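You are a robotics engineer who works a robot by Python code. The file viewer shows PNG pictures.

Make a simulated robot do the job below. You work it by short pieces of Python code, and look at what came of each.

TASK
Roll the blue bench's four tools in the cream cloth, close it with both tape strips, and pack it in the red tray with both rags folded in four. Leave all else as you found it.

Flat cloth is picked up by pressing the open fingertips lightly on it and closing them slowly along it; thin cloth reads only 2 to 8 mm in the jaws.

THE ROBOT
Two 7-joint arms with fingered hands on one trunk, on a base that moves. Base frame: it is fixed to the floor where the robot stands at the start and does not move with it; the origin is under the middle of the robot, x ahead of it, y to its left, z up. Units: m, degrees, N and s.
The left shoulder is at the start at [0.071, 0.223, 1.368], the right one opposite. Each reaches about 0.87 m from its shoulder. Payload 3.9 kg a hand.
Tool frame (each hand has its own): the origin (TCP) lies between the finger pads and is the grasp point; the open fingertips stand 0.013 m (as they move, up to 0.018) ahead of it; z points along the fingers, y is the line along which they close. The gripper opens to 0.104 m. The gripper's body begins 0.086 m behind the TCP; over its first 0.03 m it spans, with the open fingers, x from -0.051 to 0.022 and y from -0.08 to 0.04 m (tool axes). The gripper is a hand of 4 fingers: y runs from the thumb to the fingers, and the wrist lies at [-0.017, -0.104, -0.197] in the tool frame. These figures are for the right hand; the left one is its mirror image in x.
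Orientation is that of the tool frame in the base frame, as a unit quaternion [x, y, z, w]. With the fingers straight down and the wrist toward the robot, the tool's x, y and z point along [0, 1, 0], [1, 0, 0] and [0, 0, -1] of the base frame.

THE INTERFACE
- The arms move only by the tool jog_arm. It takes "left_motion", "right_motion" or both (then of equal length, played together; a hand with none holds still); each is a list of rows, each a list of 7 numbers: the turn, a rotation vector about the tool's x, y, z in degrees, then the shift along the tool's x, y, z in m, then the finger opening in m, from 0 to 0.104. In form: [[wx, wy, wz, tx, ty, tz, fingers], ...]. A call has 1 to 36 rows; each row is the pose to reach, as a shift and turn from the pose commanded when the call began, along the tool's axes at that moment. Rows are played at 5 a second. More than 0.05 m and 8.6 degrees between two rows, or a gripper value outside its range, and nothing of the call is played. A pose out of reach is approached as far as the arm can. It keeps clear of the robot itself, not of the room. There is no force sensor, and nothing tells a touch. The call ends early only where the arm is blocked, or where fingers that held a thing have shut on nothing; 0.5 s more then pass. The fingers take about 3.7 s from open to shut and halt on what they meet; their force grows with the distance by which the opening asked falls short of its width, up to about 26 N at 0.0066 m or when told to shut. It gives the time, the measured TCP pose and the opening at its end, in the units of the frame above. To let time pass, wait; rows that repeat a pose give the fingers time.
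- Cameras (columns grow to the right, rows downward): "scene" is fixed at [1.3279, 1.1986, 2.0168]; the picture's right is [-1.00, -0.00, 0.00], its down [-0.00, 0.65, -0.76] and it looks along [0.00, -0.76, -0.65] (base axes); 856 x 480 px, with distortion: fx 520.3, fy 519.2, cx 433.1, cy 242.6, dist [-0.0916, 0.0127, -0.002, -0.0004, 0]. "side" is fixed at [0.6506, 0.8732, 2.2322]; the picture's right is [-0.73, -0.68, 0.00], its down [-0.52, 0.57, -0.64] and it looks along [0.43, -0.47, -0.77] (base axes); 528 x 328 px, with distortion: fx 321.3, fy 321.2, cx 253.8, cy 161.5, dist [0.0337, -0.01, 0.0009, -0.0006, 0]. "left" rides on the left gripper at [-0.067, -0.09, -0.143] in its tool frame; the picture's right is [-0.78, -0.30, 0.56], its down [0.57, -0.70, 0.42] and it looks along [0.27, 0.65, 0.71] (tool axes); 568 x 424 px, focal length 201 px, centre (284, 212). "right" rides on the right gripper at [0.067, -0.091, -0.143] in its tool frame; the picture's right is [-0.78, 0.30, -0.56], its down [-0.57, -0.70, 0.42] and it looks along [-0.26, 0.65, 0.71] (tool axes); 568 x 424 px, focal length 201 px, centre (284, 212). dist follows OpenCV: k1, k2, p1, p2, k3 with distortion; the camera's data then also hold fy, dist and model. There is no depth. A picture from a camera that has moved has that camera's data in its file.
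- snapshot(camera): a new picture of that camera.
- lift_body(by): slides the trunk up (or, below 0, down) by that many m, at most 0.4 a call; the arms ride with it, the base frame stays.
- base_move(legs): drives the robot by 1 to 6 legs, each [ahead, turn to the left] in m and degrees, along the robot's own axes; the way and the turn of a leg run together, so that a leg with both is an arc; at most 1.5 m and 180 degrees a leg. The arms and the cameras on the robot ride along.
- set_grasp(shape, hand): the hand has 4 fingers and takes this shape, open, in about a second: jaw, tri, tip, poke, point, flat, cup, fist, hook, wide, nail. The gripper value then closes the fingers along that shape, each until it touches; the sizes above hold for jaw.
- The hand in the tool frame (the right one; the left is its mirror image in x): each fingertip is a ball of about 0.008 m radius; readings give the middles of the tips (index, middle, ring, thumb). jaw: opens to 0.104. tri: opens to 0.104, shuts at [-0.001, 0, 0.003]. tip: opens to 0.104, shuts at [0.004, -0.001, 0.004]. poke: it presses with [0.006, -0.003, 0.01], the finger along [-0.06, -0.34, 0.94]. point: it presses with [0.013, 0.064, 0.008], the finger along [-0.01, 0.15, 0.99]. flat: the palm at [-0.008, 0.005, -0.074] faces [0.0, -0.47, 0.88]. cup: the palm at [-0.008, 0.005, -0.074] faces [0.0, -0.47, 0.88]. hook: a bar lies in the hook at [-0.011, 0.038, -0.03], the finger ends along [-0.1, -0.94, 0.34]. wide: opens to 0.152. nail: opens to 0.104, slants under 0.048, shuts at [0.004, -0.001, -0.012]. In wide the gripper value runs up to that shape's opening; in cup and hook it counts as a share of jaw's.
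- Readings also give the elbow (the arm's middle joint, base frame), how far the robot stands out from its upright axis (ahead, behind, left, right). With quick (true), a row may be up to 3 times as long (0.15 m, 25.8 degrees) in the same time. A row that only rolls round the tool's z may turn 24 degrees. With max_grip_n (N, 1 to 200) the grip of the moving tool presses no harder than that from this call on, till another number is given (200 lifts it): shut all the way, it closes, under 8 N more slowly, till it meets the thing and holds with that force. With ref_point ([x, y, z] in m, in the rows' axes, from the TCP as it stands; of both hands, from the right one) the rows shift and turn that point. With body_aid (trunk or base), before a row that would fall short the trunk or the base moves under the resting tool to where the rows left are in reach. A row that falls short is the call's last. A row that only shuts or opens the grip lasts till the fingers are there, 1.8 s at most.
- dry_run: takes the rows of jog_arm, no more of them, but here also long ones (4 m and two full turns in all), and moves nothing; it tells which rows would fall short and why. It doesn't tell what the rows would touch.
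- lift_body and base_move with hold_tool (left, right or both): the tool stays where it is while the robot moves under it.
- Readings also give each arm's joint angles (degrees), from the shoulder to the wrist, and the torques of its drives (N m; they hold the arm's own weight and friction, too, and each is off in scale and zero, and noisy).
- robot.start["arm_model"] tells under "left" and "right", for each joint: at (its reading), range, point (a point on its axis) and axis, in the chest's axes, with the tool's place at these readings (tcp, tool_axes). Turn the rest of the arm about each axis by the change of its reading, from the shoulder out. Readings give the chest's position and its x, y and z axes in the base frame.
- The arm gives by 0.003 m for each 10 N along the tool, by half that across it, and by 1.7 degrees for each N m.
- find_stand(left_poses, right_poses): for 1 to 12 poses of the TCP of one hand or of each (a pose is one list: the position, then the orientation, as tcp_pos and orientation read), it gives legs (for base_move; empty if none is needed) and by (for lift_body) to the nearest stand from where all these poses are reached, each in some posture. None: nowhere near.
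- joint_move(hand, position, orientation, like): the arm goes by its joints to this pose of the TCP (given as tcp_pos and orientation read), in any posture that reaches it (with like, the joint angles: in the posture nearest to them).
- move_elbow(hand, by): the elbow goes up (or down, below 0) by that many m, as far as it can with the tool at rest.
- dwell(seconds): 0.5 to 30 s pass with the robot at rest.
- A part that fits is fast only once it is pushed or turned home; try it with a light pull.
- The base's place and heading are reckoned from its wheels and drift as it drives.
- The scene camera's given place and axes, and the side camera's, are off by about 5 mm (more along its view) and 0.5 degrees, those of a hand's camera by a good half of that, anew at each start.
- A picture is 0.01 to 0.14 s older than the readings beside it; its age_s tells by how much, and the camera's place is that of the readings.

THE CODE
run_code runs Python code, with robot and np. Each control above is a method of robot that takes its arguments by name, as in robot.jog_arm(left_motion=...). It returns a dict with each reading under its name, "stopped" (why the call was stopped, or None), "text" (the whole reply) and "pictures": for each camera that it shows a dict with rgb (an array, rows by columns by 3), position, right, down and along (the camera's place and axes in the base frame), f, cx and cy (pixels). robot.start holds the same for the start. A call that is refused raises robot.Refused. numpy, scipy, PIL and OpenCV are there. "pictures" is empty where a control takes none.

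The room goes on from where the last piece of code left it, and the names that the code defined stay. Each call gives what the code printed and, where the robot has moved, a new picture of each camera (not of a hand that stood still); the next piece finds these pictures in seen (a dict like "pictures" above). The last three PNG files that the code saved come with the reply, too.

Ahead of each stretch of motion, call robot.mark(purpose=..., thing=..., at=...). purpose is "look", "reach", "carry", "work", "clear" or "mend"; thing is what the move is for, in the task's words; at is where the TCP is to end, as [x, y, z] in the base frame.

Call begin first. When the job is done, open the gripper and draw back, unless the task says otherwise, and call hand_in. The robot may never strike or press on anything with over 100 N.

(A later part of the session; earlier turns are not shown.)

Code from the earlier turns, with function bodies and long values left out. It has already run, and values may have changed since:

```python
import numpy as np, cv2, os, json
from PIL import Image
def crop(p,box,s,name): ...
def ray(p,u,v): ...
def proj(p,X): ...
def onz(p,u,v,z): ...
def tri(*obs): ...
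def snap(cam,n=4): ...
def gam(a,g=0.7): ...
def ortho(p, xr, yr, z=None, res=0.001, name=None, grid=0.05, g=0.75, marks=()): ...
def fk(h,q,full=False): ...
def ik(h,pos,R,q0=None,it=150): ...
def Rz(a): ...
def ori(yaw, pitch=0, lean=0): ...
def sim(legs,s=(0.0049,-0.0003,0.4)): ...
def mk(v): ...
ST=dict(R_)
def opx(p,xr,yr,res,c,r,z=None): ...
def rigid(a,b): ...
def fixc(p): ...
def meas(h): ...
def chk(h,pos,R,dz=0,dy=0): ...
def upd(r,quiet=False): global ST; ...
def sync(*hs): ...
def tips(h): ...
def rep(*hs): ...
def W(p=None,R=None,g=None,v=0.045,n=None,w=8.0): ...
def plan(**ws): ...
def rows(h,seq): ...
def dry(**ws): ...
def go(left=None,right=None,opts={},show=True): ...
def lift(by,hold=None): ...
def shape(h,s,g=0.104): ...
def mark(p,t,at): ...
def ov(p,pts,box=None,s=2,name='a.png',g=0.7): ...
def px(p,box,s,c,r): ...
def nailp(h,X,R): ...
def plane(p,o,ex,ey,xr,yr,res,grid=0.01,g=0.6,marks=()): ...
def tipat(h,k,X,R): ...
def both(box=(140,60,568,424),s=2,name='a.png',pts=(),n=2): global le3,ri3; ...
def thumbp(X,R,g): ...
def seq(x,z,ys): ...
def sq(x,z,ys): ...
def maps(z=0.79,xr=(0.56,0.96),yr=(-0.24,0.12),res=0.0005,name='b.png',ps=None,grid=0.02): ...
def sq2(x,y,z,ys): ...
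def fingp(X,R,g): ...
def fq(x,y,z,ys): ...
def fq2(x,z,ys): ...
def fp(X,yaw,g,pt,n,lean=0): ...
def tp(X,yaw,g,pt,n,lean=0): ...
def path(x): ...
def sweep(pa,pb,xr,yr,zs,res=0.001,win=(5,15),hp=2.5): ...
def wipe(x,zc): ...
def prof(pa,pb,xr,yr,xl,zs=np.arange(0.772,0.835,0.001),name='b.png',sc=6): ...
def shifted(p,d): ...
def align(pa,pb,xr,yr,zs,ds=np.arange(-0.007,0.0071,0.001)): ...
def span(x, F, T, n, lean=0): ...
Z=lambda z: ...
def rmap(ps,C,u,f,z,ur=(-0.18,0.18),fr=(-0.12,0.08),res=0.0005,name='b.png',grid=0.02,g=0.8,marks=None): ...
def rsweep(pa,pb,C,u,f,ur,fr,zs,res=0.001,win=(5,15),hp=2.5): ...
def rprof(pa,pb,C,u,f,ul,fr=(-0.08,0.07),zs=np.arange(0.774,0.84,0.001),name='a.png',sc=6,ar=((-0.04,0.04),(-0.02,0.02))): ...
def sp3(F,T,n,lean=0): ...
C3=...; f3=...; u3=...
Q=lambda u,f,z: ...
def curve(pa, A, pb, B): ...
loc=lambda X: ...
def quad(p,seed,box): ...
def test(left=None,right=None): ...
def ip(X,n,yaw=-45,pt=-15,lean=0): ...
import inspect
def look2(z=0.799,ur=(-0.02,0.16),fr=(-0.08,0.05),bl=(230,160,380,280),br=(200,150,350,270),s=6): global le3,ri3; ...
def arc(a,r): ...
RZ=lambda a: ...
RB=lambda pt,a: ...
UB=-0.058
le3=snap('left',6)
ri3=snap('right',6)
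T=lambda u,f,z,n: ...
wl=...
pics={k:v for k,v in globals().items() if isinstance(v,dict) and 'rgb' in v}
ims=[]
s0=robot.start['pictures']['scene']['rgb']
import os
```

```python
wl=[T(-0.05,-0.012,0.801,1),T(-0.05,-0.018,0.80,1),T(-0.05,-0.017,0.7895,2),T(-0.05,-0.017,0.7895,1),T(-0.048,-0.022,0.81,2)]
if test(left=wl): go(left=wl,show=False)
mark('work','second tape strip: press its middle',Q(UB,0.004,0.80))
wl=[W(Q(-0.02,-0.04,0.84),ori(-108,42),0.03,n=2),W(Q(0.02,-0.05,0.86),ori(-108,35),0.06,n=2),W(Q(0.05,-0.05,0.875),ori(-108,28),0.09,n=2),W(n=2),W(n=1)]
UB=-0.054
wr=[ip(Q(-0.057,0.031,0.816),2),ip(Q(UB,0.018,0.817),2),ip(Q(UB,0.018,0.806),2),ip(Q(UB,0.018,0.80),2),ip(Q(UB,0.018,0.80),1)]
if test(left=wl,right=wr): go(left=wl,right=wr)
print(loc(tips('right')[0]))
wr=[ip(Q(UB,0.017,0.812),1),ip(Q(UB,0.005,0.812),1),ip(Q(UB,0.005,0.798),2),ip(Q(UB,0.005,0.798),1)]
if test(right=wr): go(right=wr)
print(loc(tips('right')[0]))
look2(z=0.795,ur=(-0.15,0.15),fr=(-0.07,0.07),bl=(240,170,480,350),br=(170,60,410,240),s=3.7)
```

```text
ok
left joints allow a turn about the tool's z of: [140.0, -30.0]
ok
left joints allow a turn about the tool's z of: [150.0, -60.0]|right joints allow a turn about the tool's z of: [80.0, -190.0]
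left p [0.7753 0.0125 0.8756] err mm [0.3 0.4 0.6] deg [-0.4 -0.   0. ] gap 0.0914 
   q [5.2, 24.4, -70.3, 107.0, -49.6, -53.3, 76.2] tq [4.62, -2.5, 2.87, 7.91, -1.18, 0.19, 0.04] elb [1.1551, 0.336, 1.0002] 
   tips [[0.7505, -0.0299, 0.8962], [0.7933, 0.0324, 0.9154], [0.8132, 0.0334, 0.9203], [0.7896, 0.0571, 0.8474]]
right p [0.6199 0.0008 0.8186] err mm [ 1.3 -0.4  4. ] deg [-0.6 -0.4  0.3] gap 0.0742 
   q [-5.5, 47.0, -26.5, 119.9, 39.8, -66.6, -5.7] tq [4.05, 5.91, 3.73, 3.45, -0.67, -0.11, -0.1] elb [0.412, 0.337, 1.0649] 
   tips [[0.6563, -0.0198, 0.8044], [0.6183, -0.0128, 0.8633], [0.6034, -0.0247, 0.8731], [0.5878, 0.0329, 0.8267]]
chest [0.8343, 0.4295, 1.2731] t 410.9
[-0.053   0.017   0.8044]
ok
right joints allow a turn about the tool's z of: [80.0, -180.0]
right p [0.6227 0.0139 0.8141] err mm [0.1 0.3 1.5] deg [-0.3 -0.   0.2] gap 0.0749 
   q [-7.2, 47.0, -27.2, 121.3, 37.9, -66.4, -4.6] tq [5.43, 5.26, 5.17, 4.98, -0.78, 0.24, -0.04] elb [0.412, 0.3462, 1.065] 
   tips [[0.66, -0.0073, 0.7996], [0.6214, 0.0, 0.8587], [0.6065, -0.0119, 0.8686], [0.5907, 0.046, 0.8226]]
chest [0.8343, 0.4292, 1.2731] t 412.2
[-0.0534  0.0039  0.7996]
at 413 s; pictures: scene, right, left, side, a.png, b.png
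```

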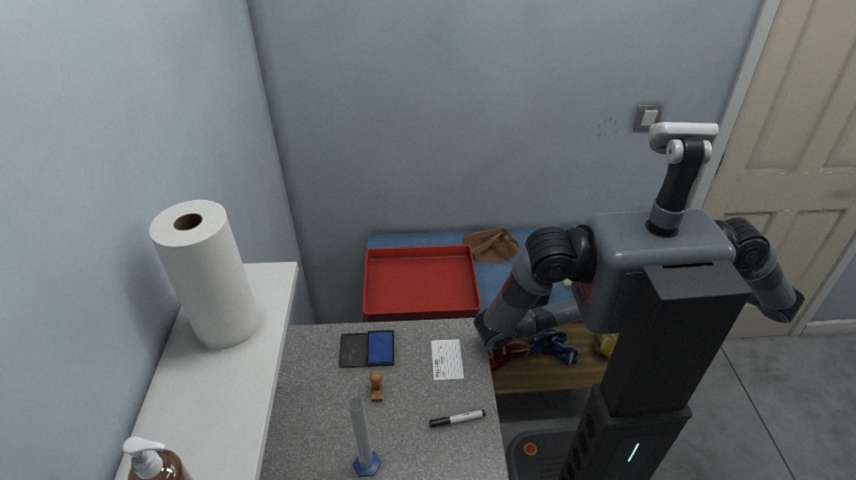

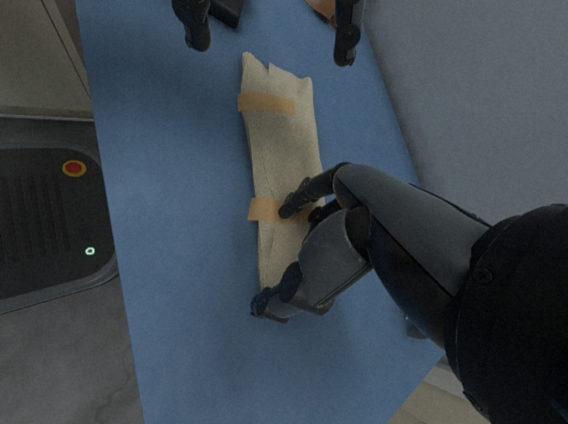

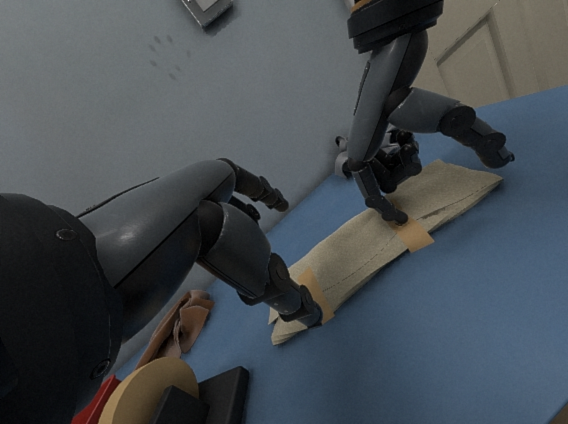

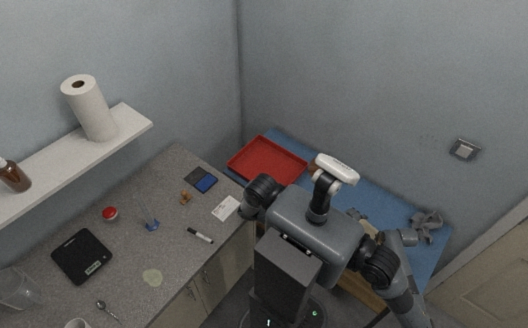

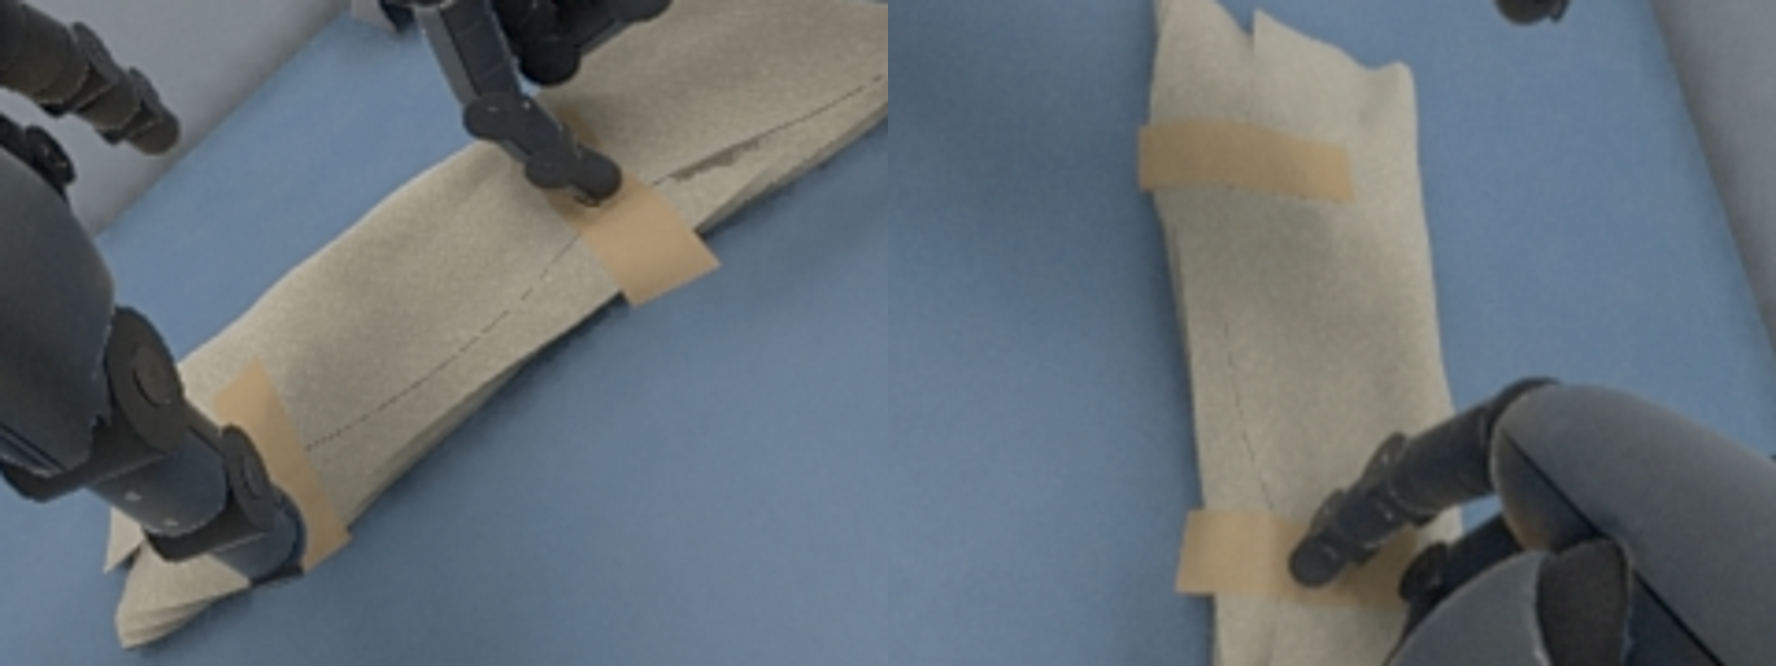

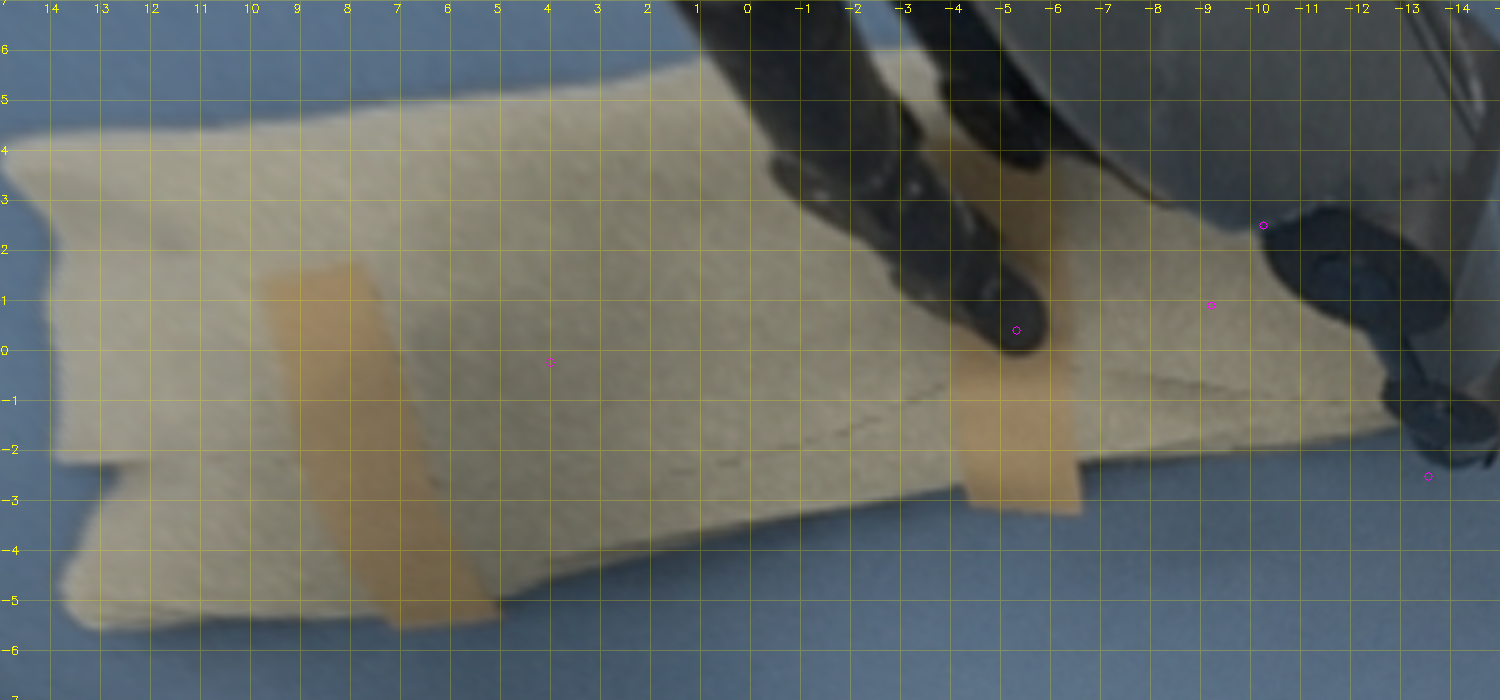

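```python
mark('clear','second tape strip',[0.55,-0.03,0.92])
wr=[ip(Q(UB,0.005,0.83),2),W(np.array([0.55,-0.03,0.92]),ori(-55,-5),0.075,n=3)]
if test(right=wr): go(right=wr,show=False)
shape('left','jaw')
YR=-101.5;RR=ori(YR,0);PR=Q(0.004,0.009,0.7915)
mark('reach','tool roll',PR)
wl=[W(PR+Z(0.065),ori(YR,8),0.104,n=3),W(PR+Z(0.035),RR,0.104,n=2)]
if test(left=wl): go(left=wl)
both((140,60,568,424),2,'a.png')
rmap([le3,ri3],C3,u3,f3,0.795,ur=(-0.16,0.16),fr=(-0.08,0.09),res=0.00036,name='b.png')
```

```text
ok
right joints allow a turn about the tool's z of: [130.0, -200.0]
ok
left joints allow a turn about the tool's z of: [150.0, -10.0]
left p [ 0.7127 -0.0302  0.8272] err mm [-0.3 -0.4  0.7] deg [-0.4 -0.1  0.2] gap 0.0965 
   q [17.4, -0.2, -62.7, 86.2, -16.0, -71.9, 57.8] tq [8.07, -6.45, 2.67, 7.81, -1.29, 0.49, 0.09] elb [1.033, 0.2691, 1.0] 
   tips [[0.6908, -0.0819, 0.8237], [0.7117, -0.0905, 0.8239], [0.7351, -0.0961, 0.8283], [0.7245, 0.0281, 0.8259]]
chest [0.8334, 0.428, 1.2729] t 416.6
at 417 s; pictures: scene, right, left, side, a.png, b.png
```

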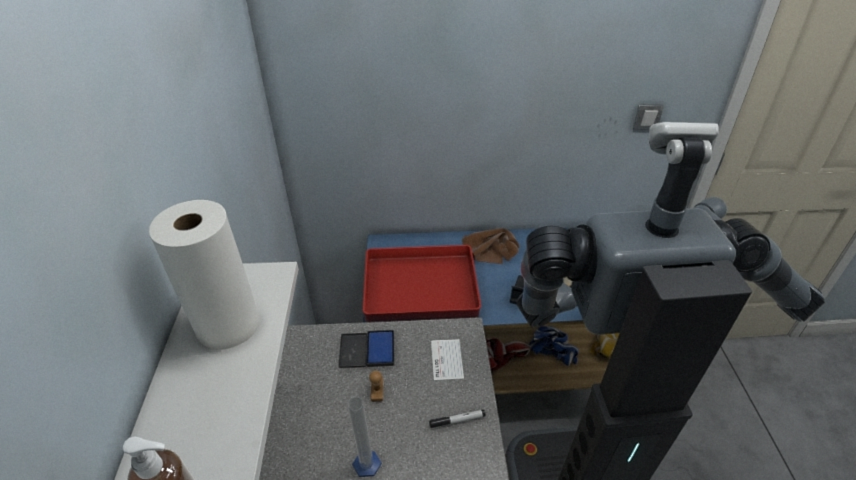

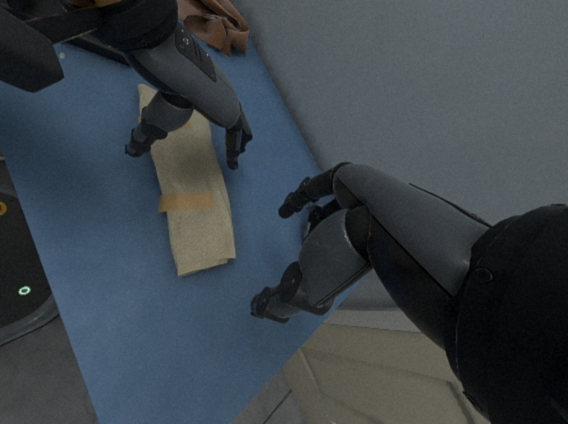

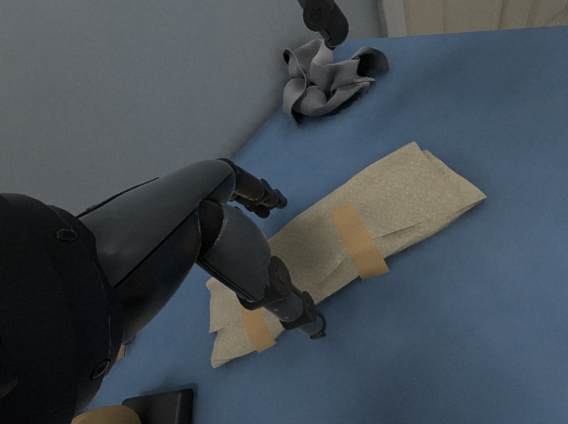

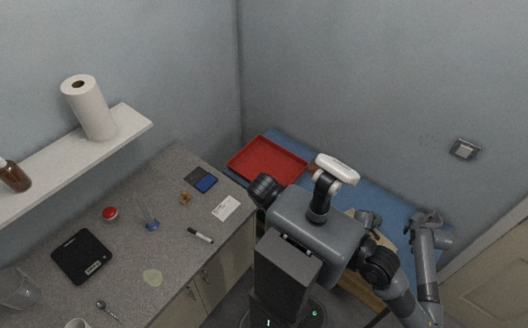

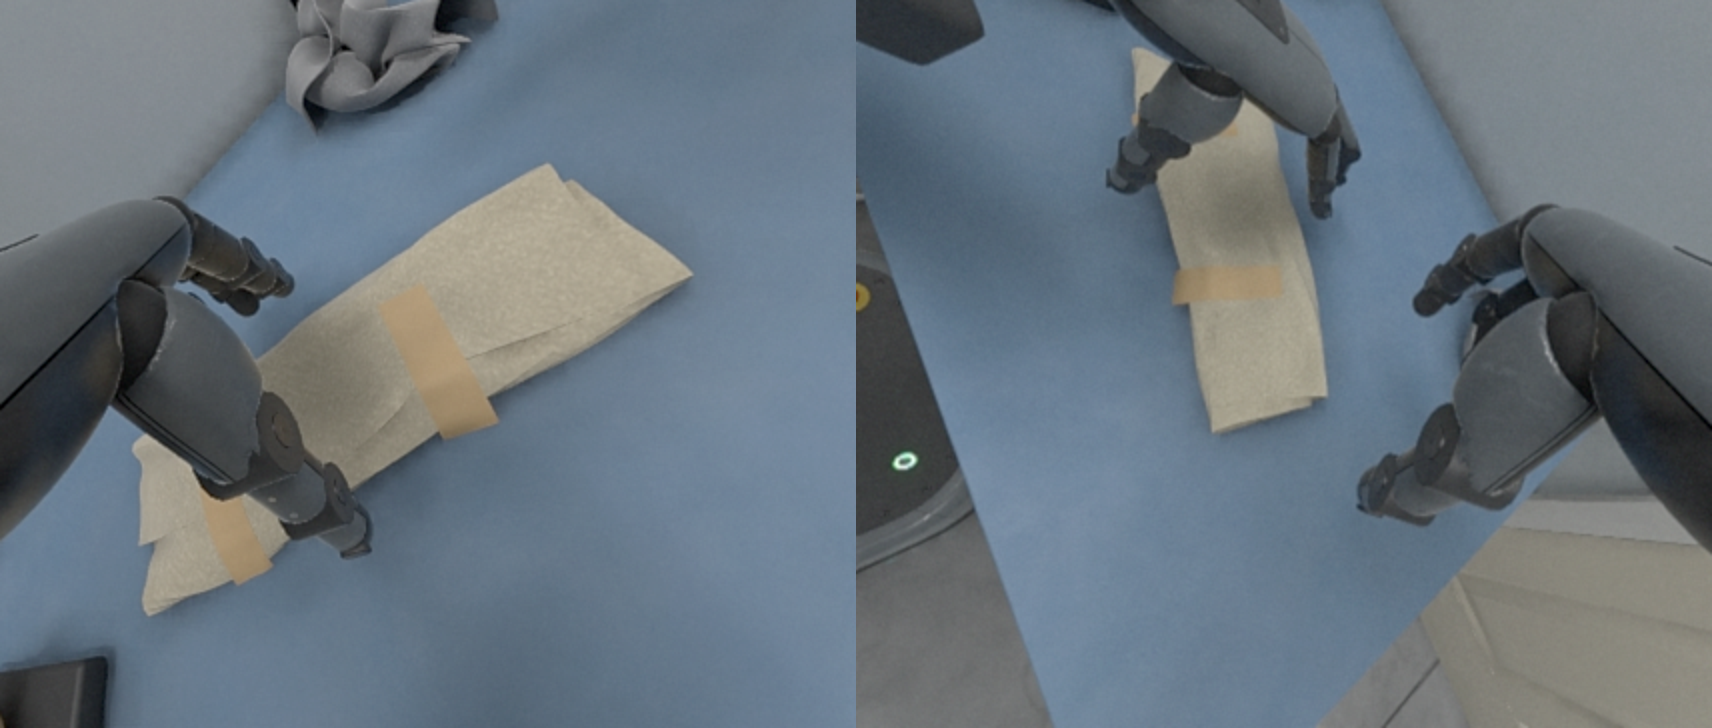

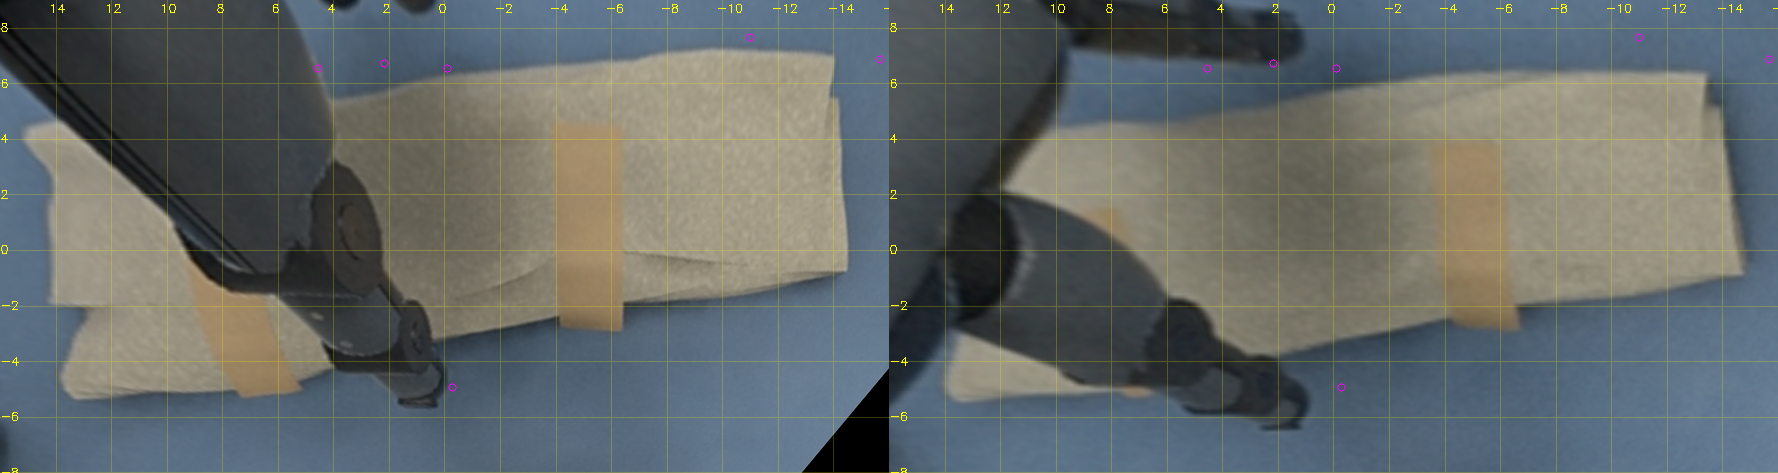

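```python
PR=Q(0.005,0.012,0.7915)
wl=[W(PR+Z(0.012),RR,0.104,n=2),W(PR,RR,0.104,n=2),W(PR,RR,0.07,n=6),W(PR+Z(0.0005),RR,0.04,n=6),W(n=2)]
if test(left=wl): go(left=wl,opts=dict(max_grip_n=9))
both((140,60,568,424),2,'a.png')
```

```text
ok
left joints allow a turn about the tool's z of: [130.0, -10.0]
left p [ 0.713  -0.0336  0.7918] err mm [-0.  -0.6 -0.2] deg [-0.5  0.   0.1] gap 0.0317 
   q [18.0, 0.0, -64.1, 79.9, -16.5, -66.2, 61.2] tq [8.65, -6.69, 2.63, 7.51, -1.1, 0.38, 0.02] elb [1.0331, 0.266, 1.0011] 
   tips [[0.6998, -0.0541, 0.7888], [0.7194, -0.0595, 0.7883], [0.7382, -0.0623, 0.7912], [0.7166, -0.0111, 0.7883]]
chest [0.8339, 0.4283, 1.2731] t 424.5
at 425 s; pictures: scene, left, side, a.png
```

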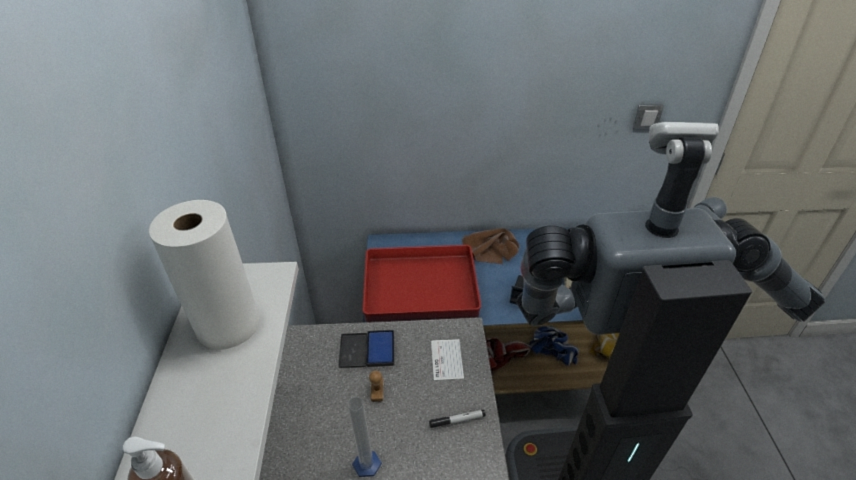

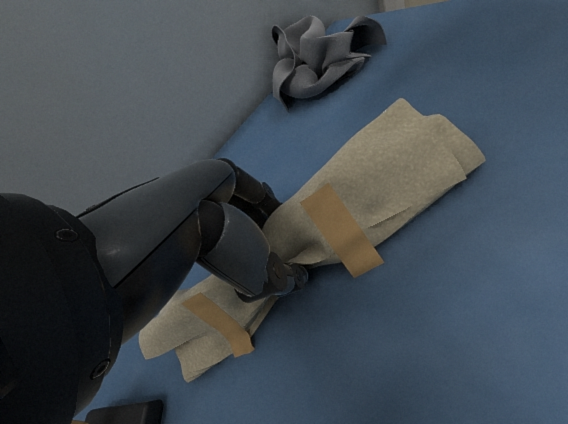

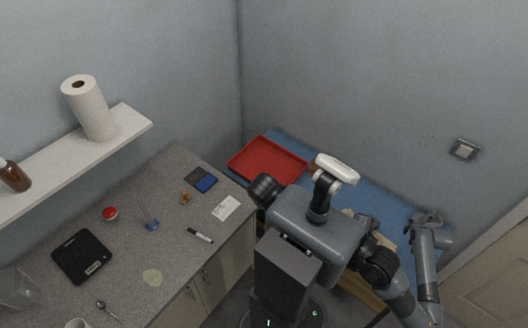

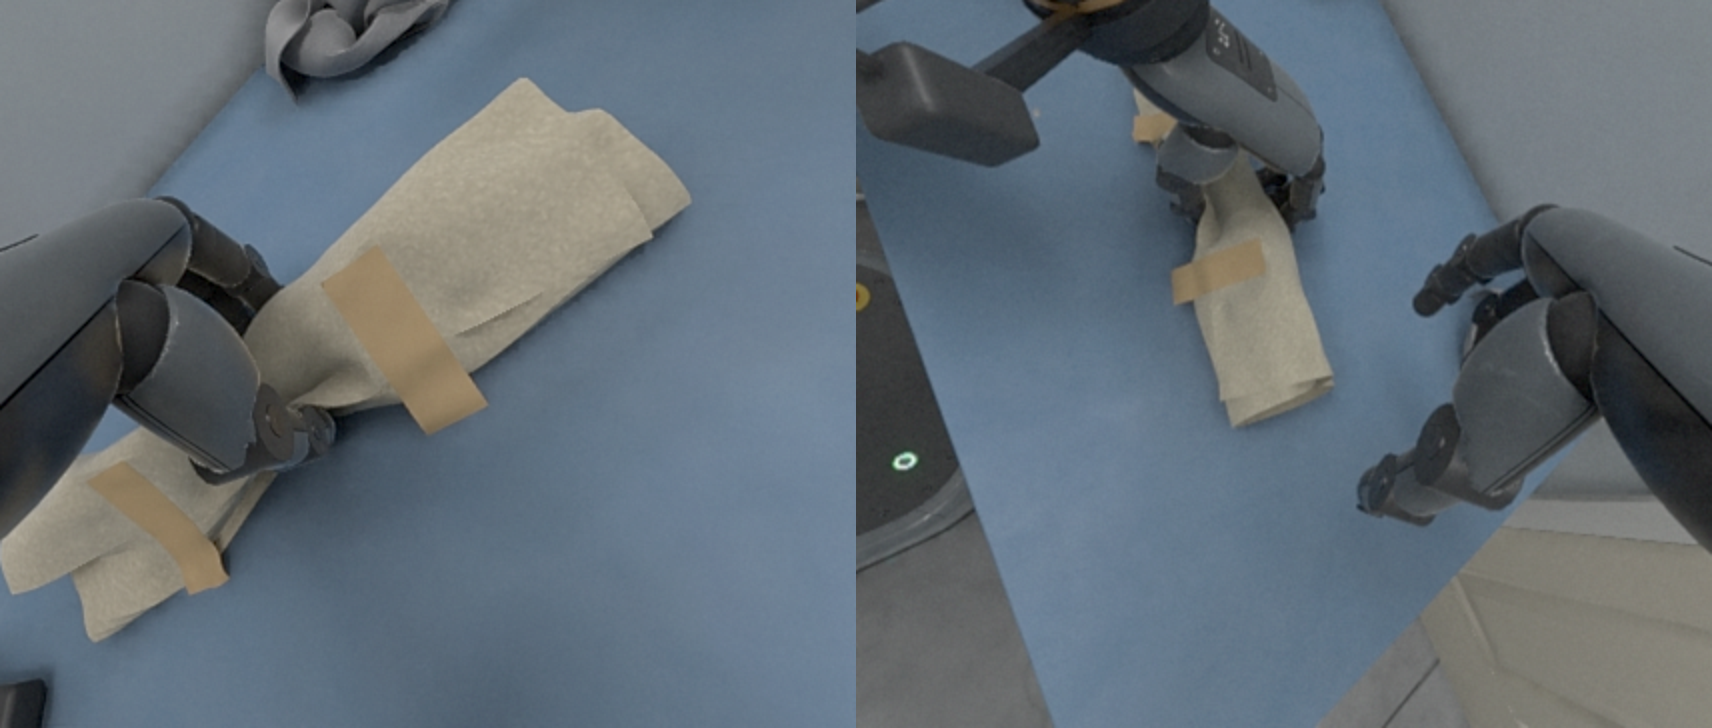

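```python
wl=[W(PR+Z(0.0005),RR,0.015,n=4),W(n=3)]
go(left=wl,opts=dict(max_grip_n=12))
both((140,60,568,424),2,'a.png')
```

```text
left joints allow a turn about the tool's z of: [130.0, -10.0]
left p [ 0.7132 -0.0334  0.7924] err mm [ 0.2 -0.4  0.4] deg [-0.5  0.   0.1] gap 0.0187 
   q [18.0, 0.0, -64.1, 80.0, -16.5, -66.4, 61.2] tq [8.61, -7.63, 3.02, 7.31, -1.14, 0.43, 0.01] elb [1.0329, 0.2669, 1.001] 
   tips [[0.7027, -0.0474, 0.789], [0.7206, -0.0511, 0.791], [0.7408, -0.0541, 0.792], [0.7149, -0.0224, 0.7912]]
chest [0.8339, 0.4283, 1.2731] t 427.9
at 429 s; pictures: scene, left, side, a.png
```

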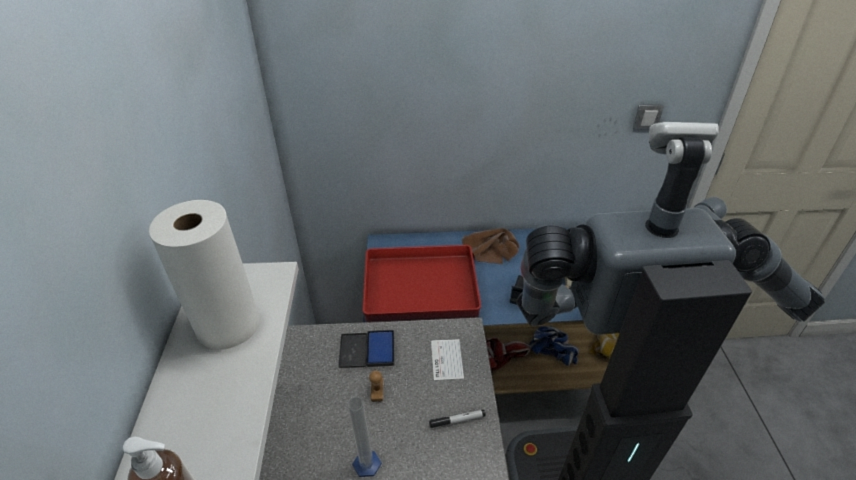

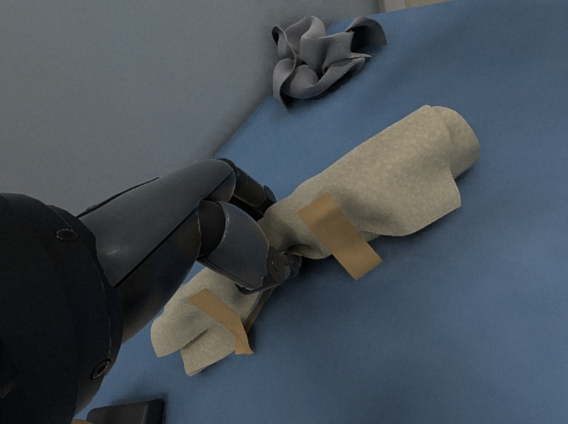

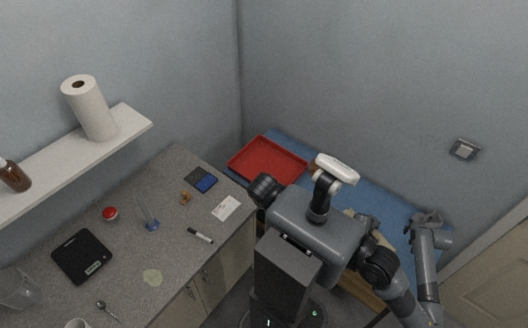

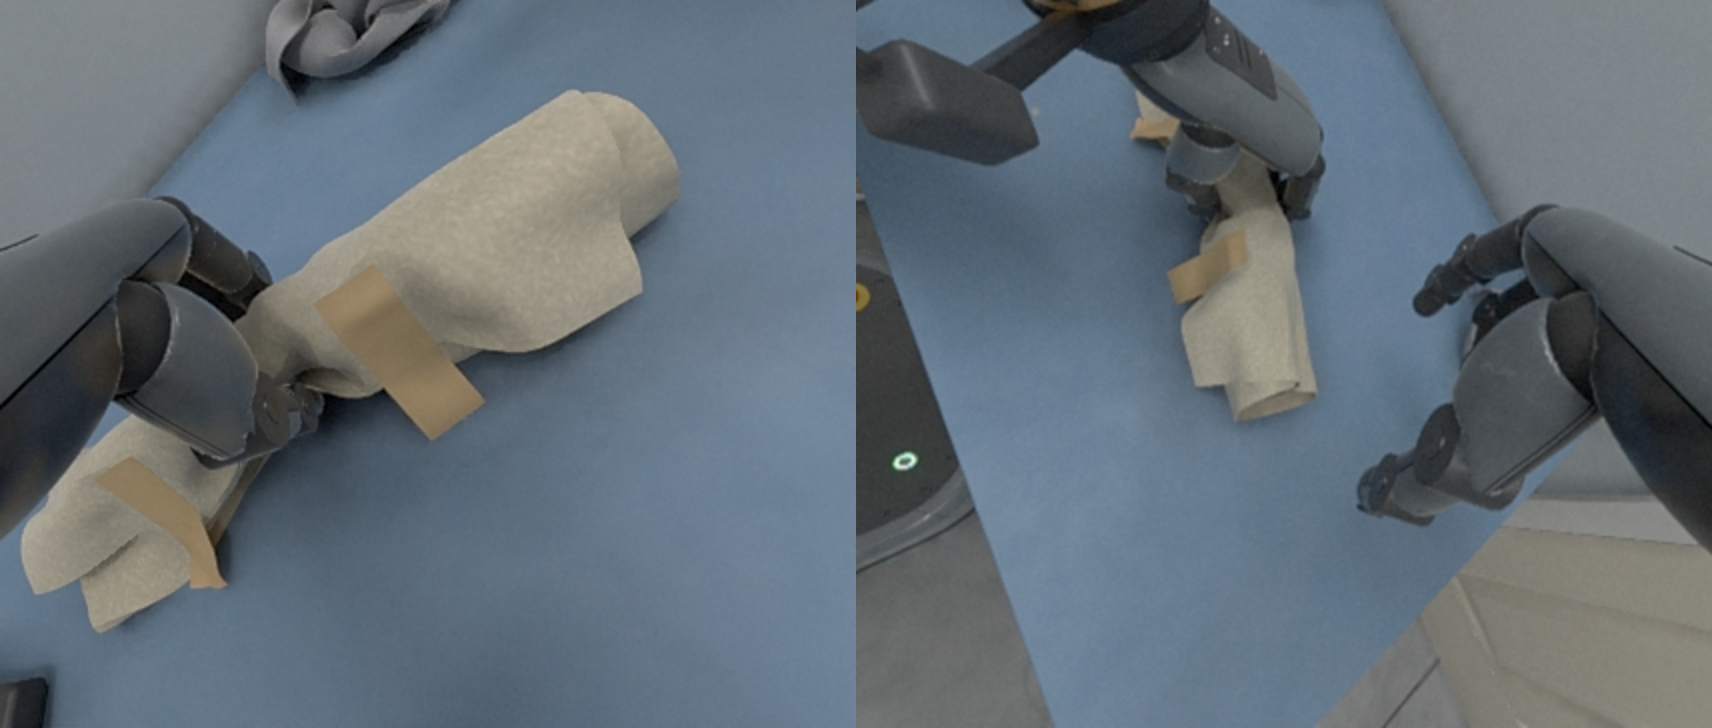

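```python
le3=snap('left',6);ri3=snap('right',6)
a=ov(le3,[],(270,170,430,300),6,None,g=0.75);b=ov(le3,[],(150,270,290,400),6,None,g=0.75)
Image.fromarray(np.hstack([a,b])).save('a.png')
a=ov(ri3,[],(130,140,250,280),6,None,g=0.7);b=ov(ri3,[],(120,90,190,160),12,None,g=0.7)
Image.fromarray(np.hstack([a,b])).save('b.png')
```

```text
at 430 s; pictures: a.png, b.png
```

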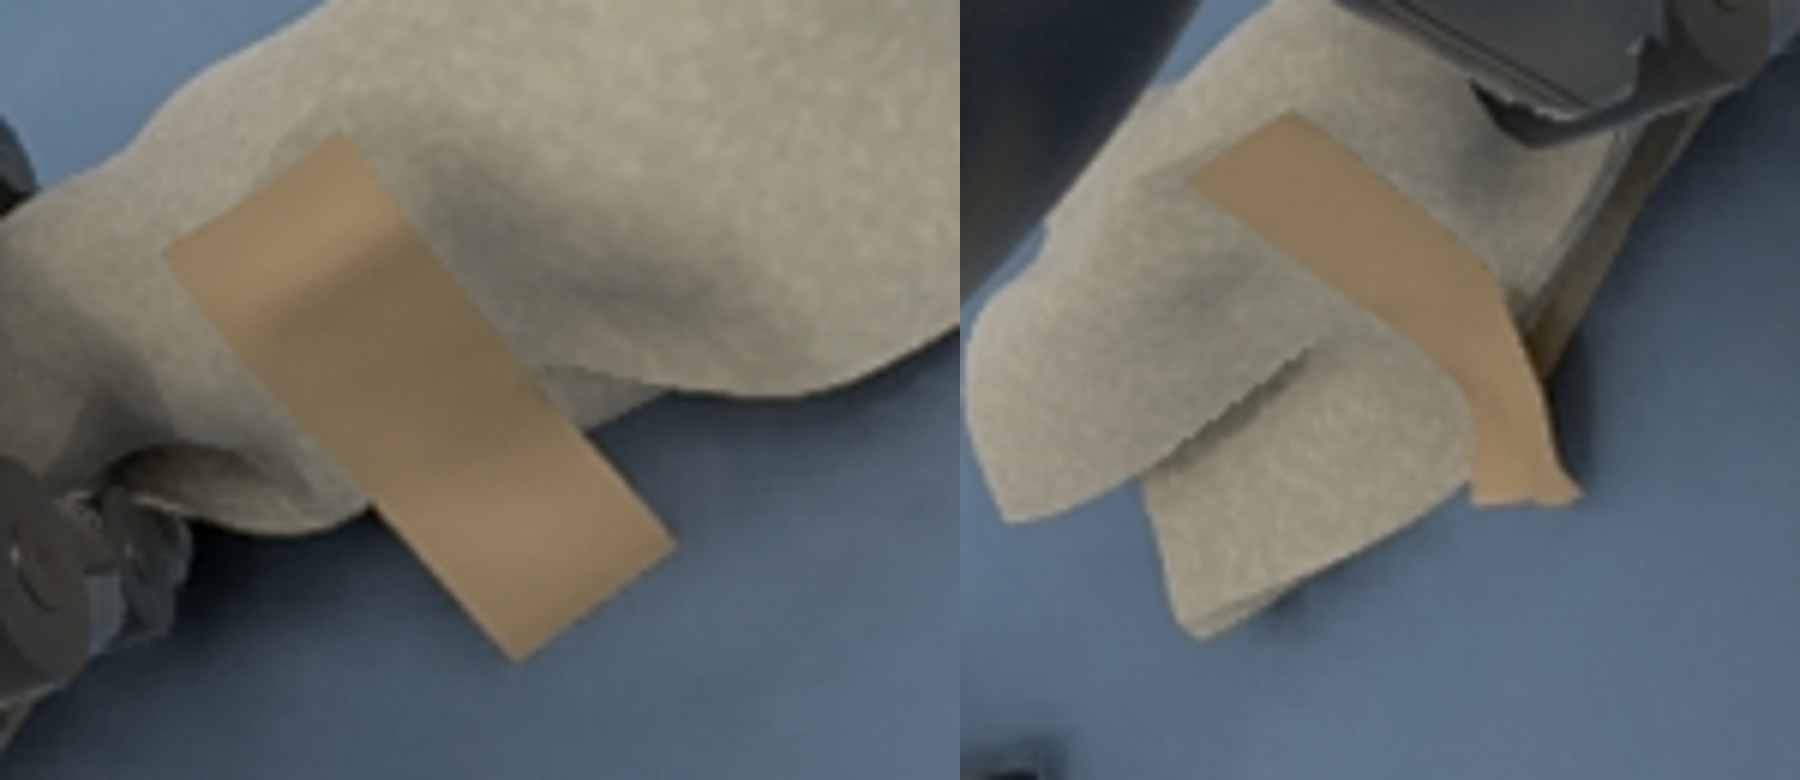

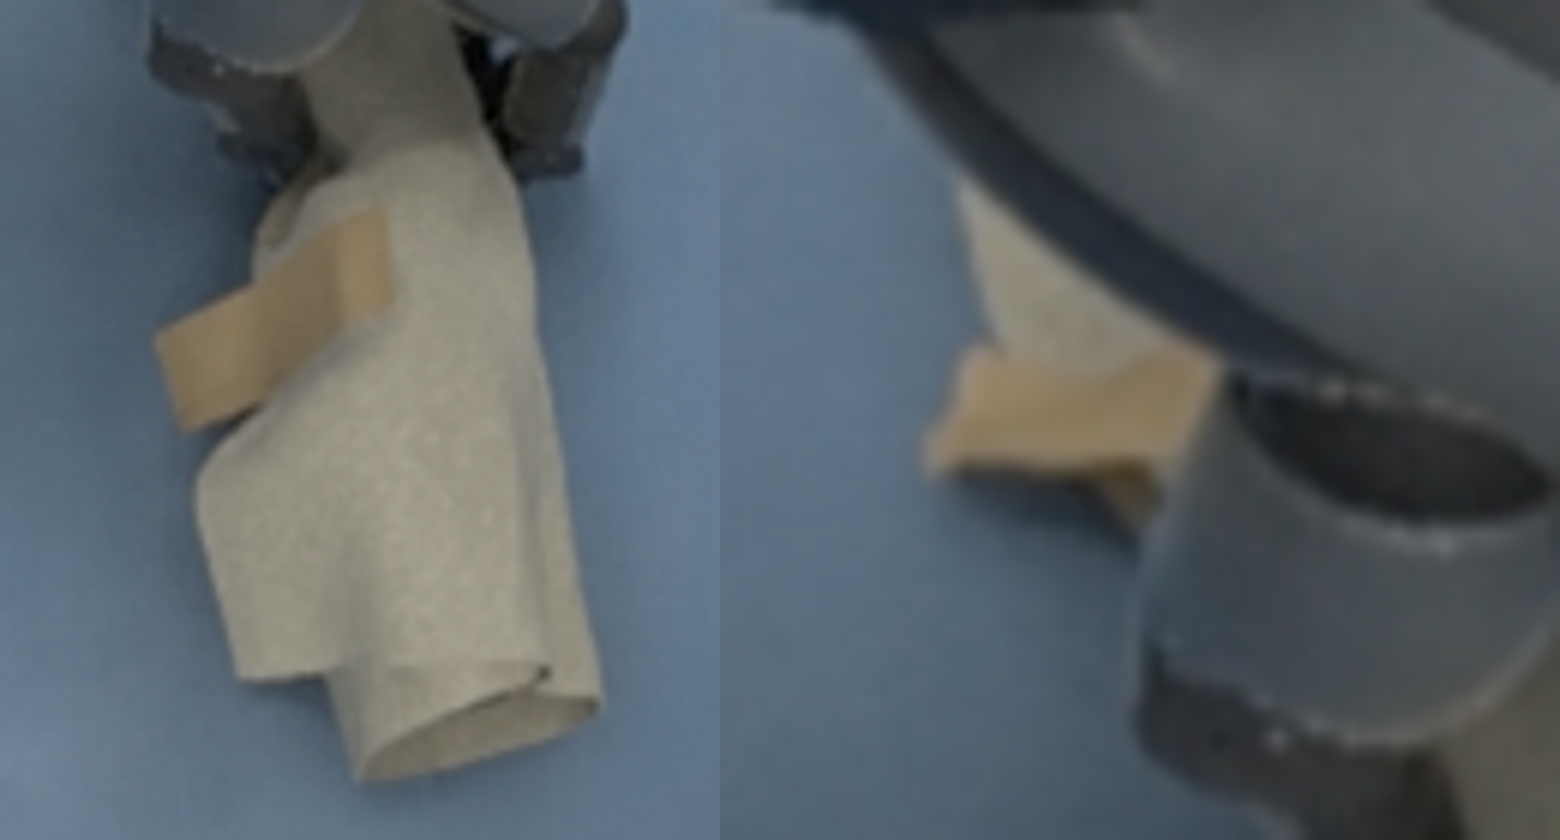

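```python
fR=np.array([np.cos(np.radians(YR)),np.sin(np.radians(YR)),0])
mark('carry','tool roll: peel the tape ends off the bench',PR-0.05*fR+Z(0.012))
wl=[W(PR+Z(0.004)-0.004*fR,RR,0.005,n=2),W(PR+Z(0.008)-0.016*fR,RR,0.005,n=2),W(PR+Z(0.009)-0.03*fR,RR,0.005,n=3)]
if test(left=wl): go(left=wl,opts=dict(max_grip_n=12))
def look3():
    global le3,ri3
    le3=snap('left',3);ri3=snap('right',3)
    a=ov(le3,[],(140,90,500,400),3,None,g=0.75);b=ov(ri3,[],(90,80,260,290),930/210,None,g=0.7)
    Image.fromarray(np.hstack([a,b[:a.shape[0]]])).save('a.png')
look3()
```

```text
ok
left joints allow a turn about the tool's z of: [160.0, -10.0]
left p [ 0.7193 -0.0038  0.8003] err mm [ 0.3 -0.2 -0.2] deg [-0.5  0.   0.1] gap 0.013 
   q [13.7, 2.3, -65.8, 86.9, -19.1, -69.5, 61.1] tq [7.29, -7.32, 2.7, 8.34, -1.32, 0.46, 0.01] elb [1.0459, 0.2872, 0.9941] 
   tips [[0.7096, -0.0123, 0.7986], [0.7276, -0.0177, 0.7973], [0.7464, -0.0217, 0.7994], [0.7191, 0.0014, 0.8005]]
chest [0.8338, 0.428, 1.2731] t 432.3
at 433 s; pictures: scene, left, side, a.png
```

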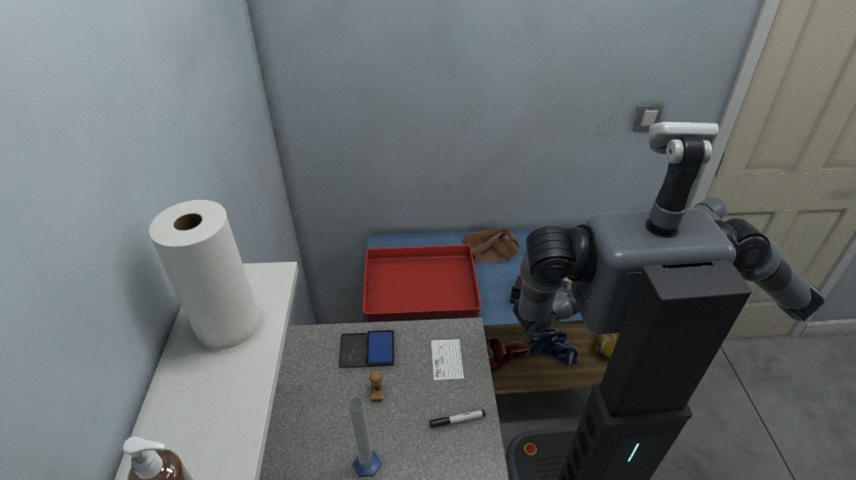

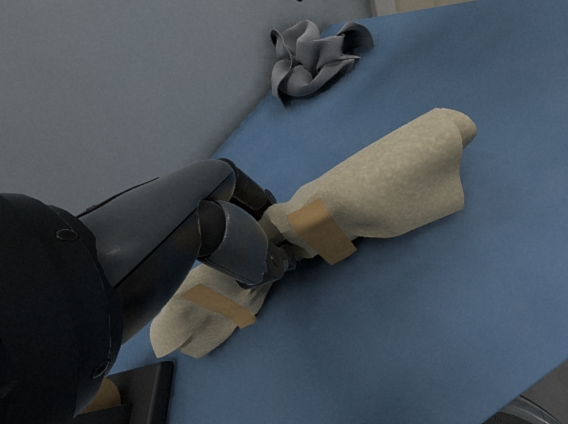

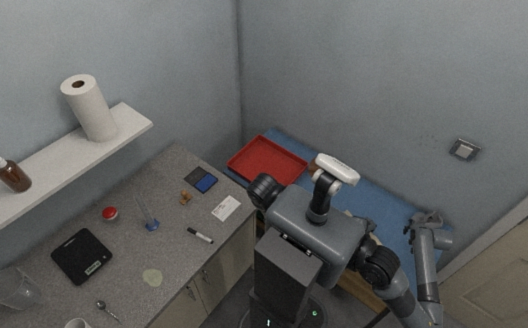

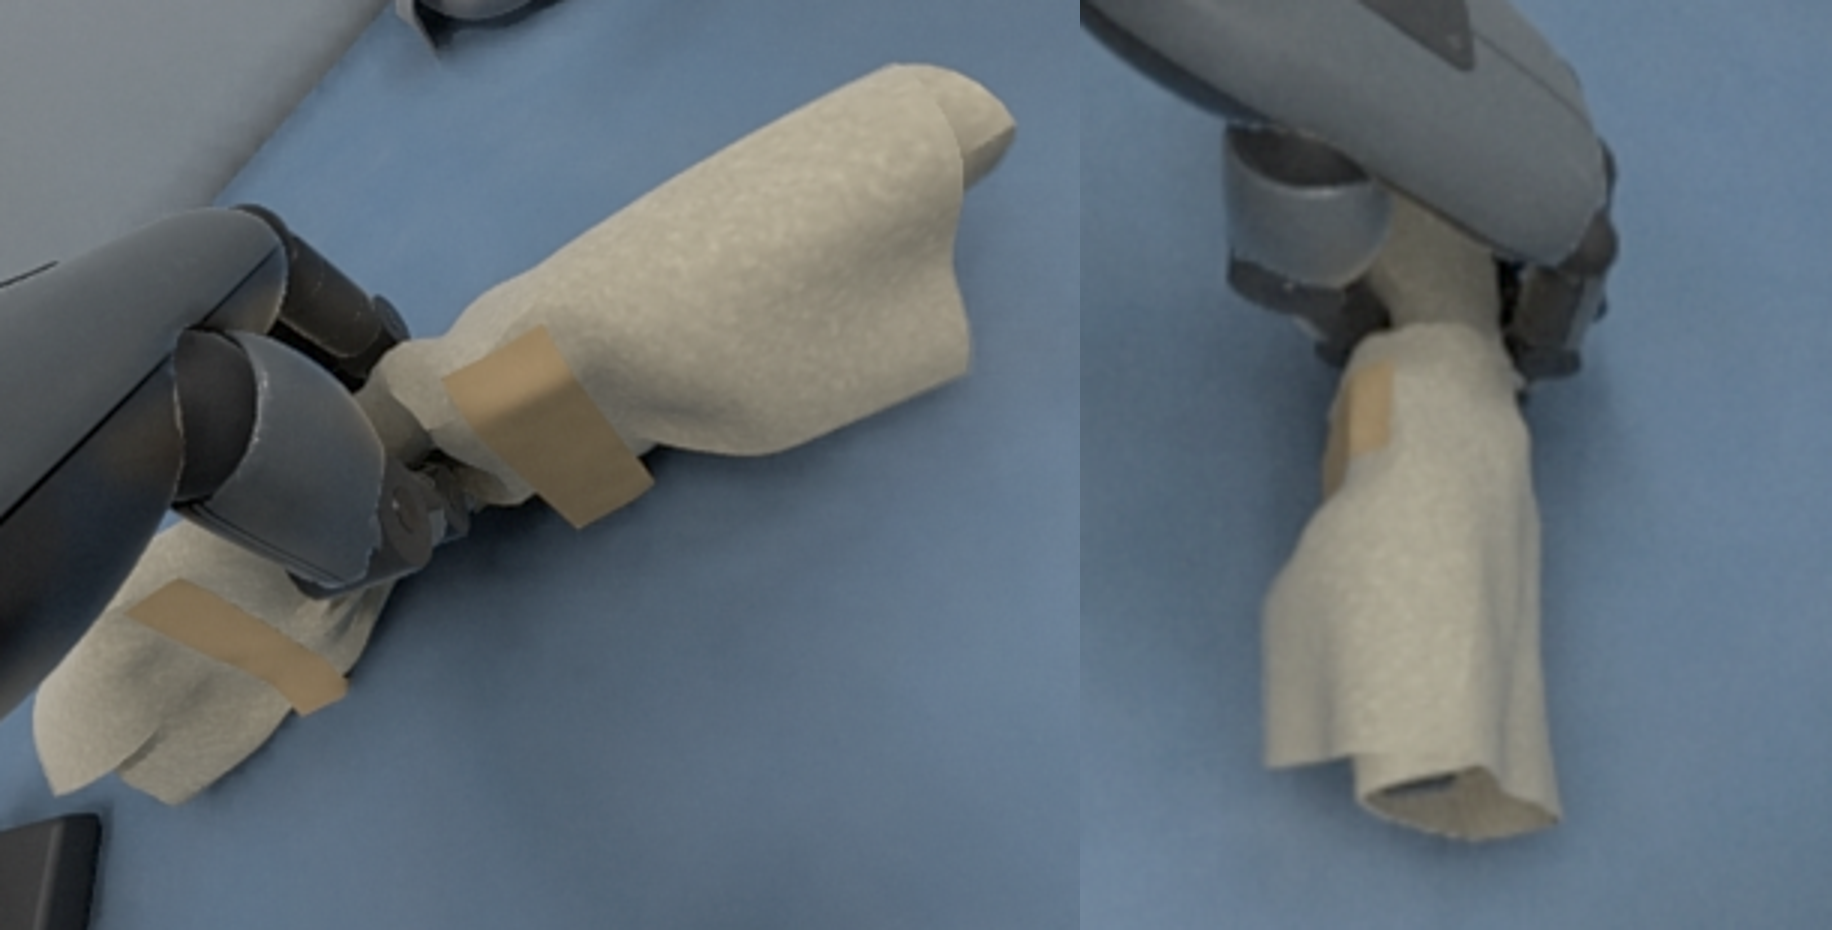

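```python
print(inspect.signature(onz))
bx=(140,90,500,400)
old=dict(le3);old['position']=np.array(le3['position'])-np.array([0.0061,0.0296,0.0079])
for nm,pp in [('B',[(382.8,260.8),(356.2,280.3)]),('A',[(150+(1582-960)/6,270+495/6),(150+(1473-960)/6,270+503/6)])]:
    print(nm,'before',[loc(onz(old,*q,0.78)) for q in pp])
for nm,pp in [('B',[(654,483),(581,528)]),('A',[(349,688),(303,716)])]:
    print(nm,'now',[loc(onz(*px(le3,bx,3,*q),0.78)) for q in pp])
print(loc(np.array(le3['position'])),loc(meas('left')[0]))
le3=snap('left',6)
a=ov(le3,[],(260,170,420,300),6,None,g=0.6);b=ov(le3,[],(150,250,290,380),6,None,g=0.6)
Image.fromarray(np.hstack([a,b])).save('a.png')
```

```text
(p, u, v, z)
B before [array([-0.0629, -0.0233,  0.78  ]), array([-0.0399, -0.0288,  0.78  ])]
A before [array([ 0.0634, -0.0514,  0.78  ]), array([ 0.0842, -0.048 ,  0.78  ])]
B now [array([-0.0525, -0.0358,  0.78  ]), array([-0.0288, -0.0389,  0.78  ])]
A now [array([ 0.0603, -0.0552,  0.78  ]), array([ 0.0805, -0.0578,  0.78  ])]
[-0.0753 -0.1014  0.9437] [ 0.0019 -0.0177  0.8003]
at 433 s; pictures: a.png
```

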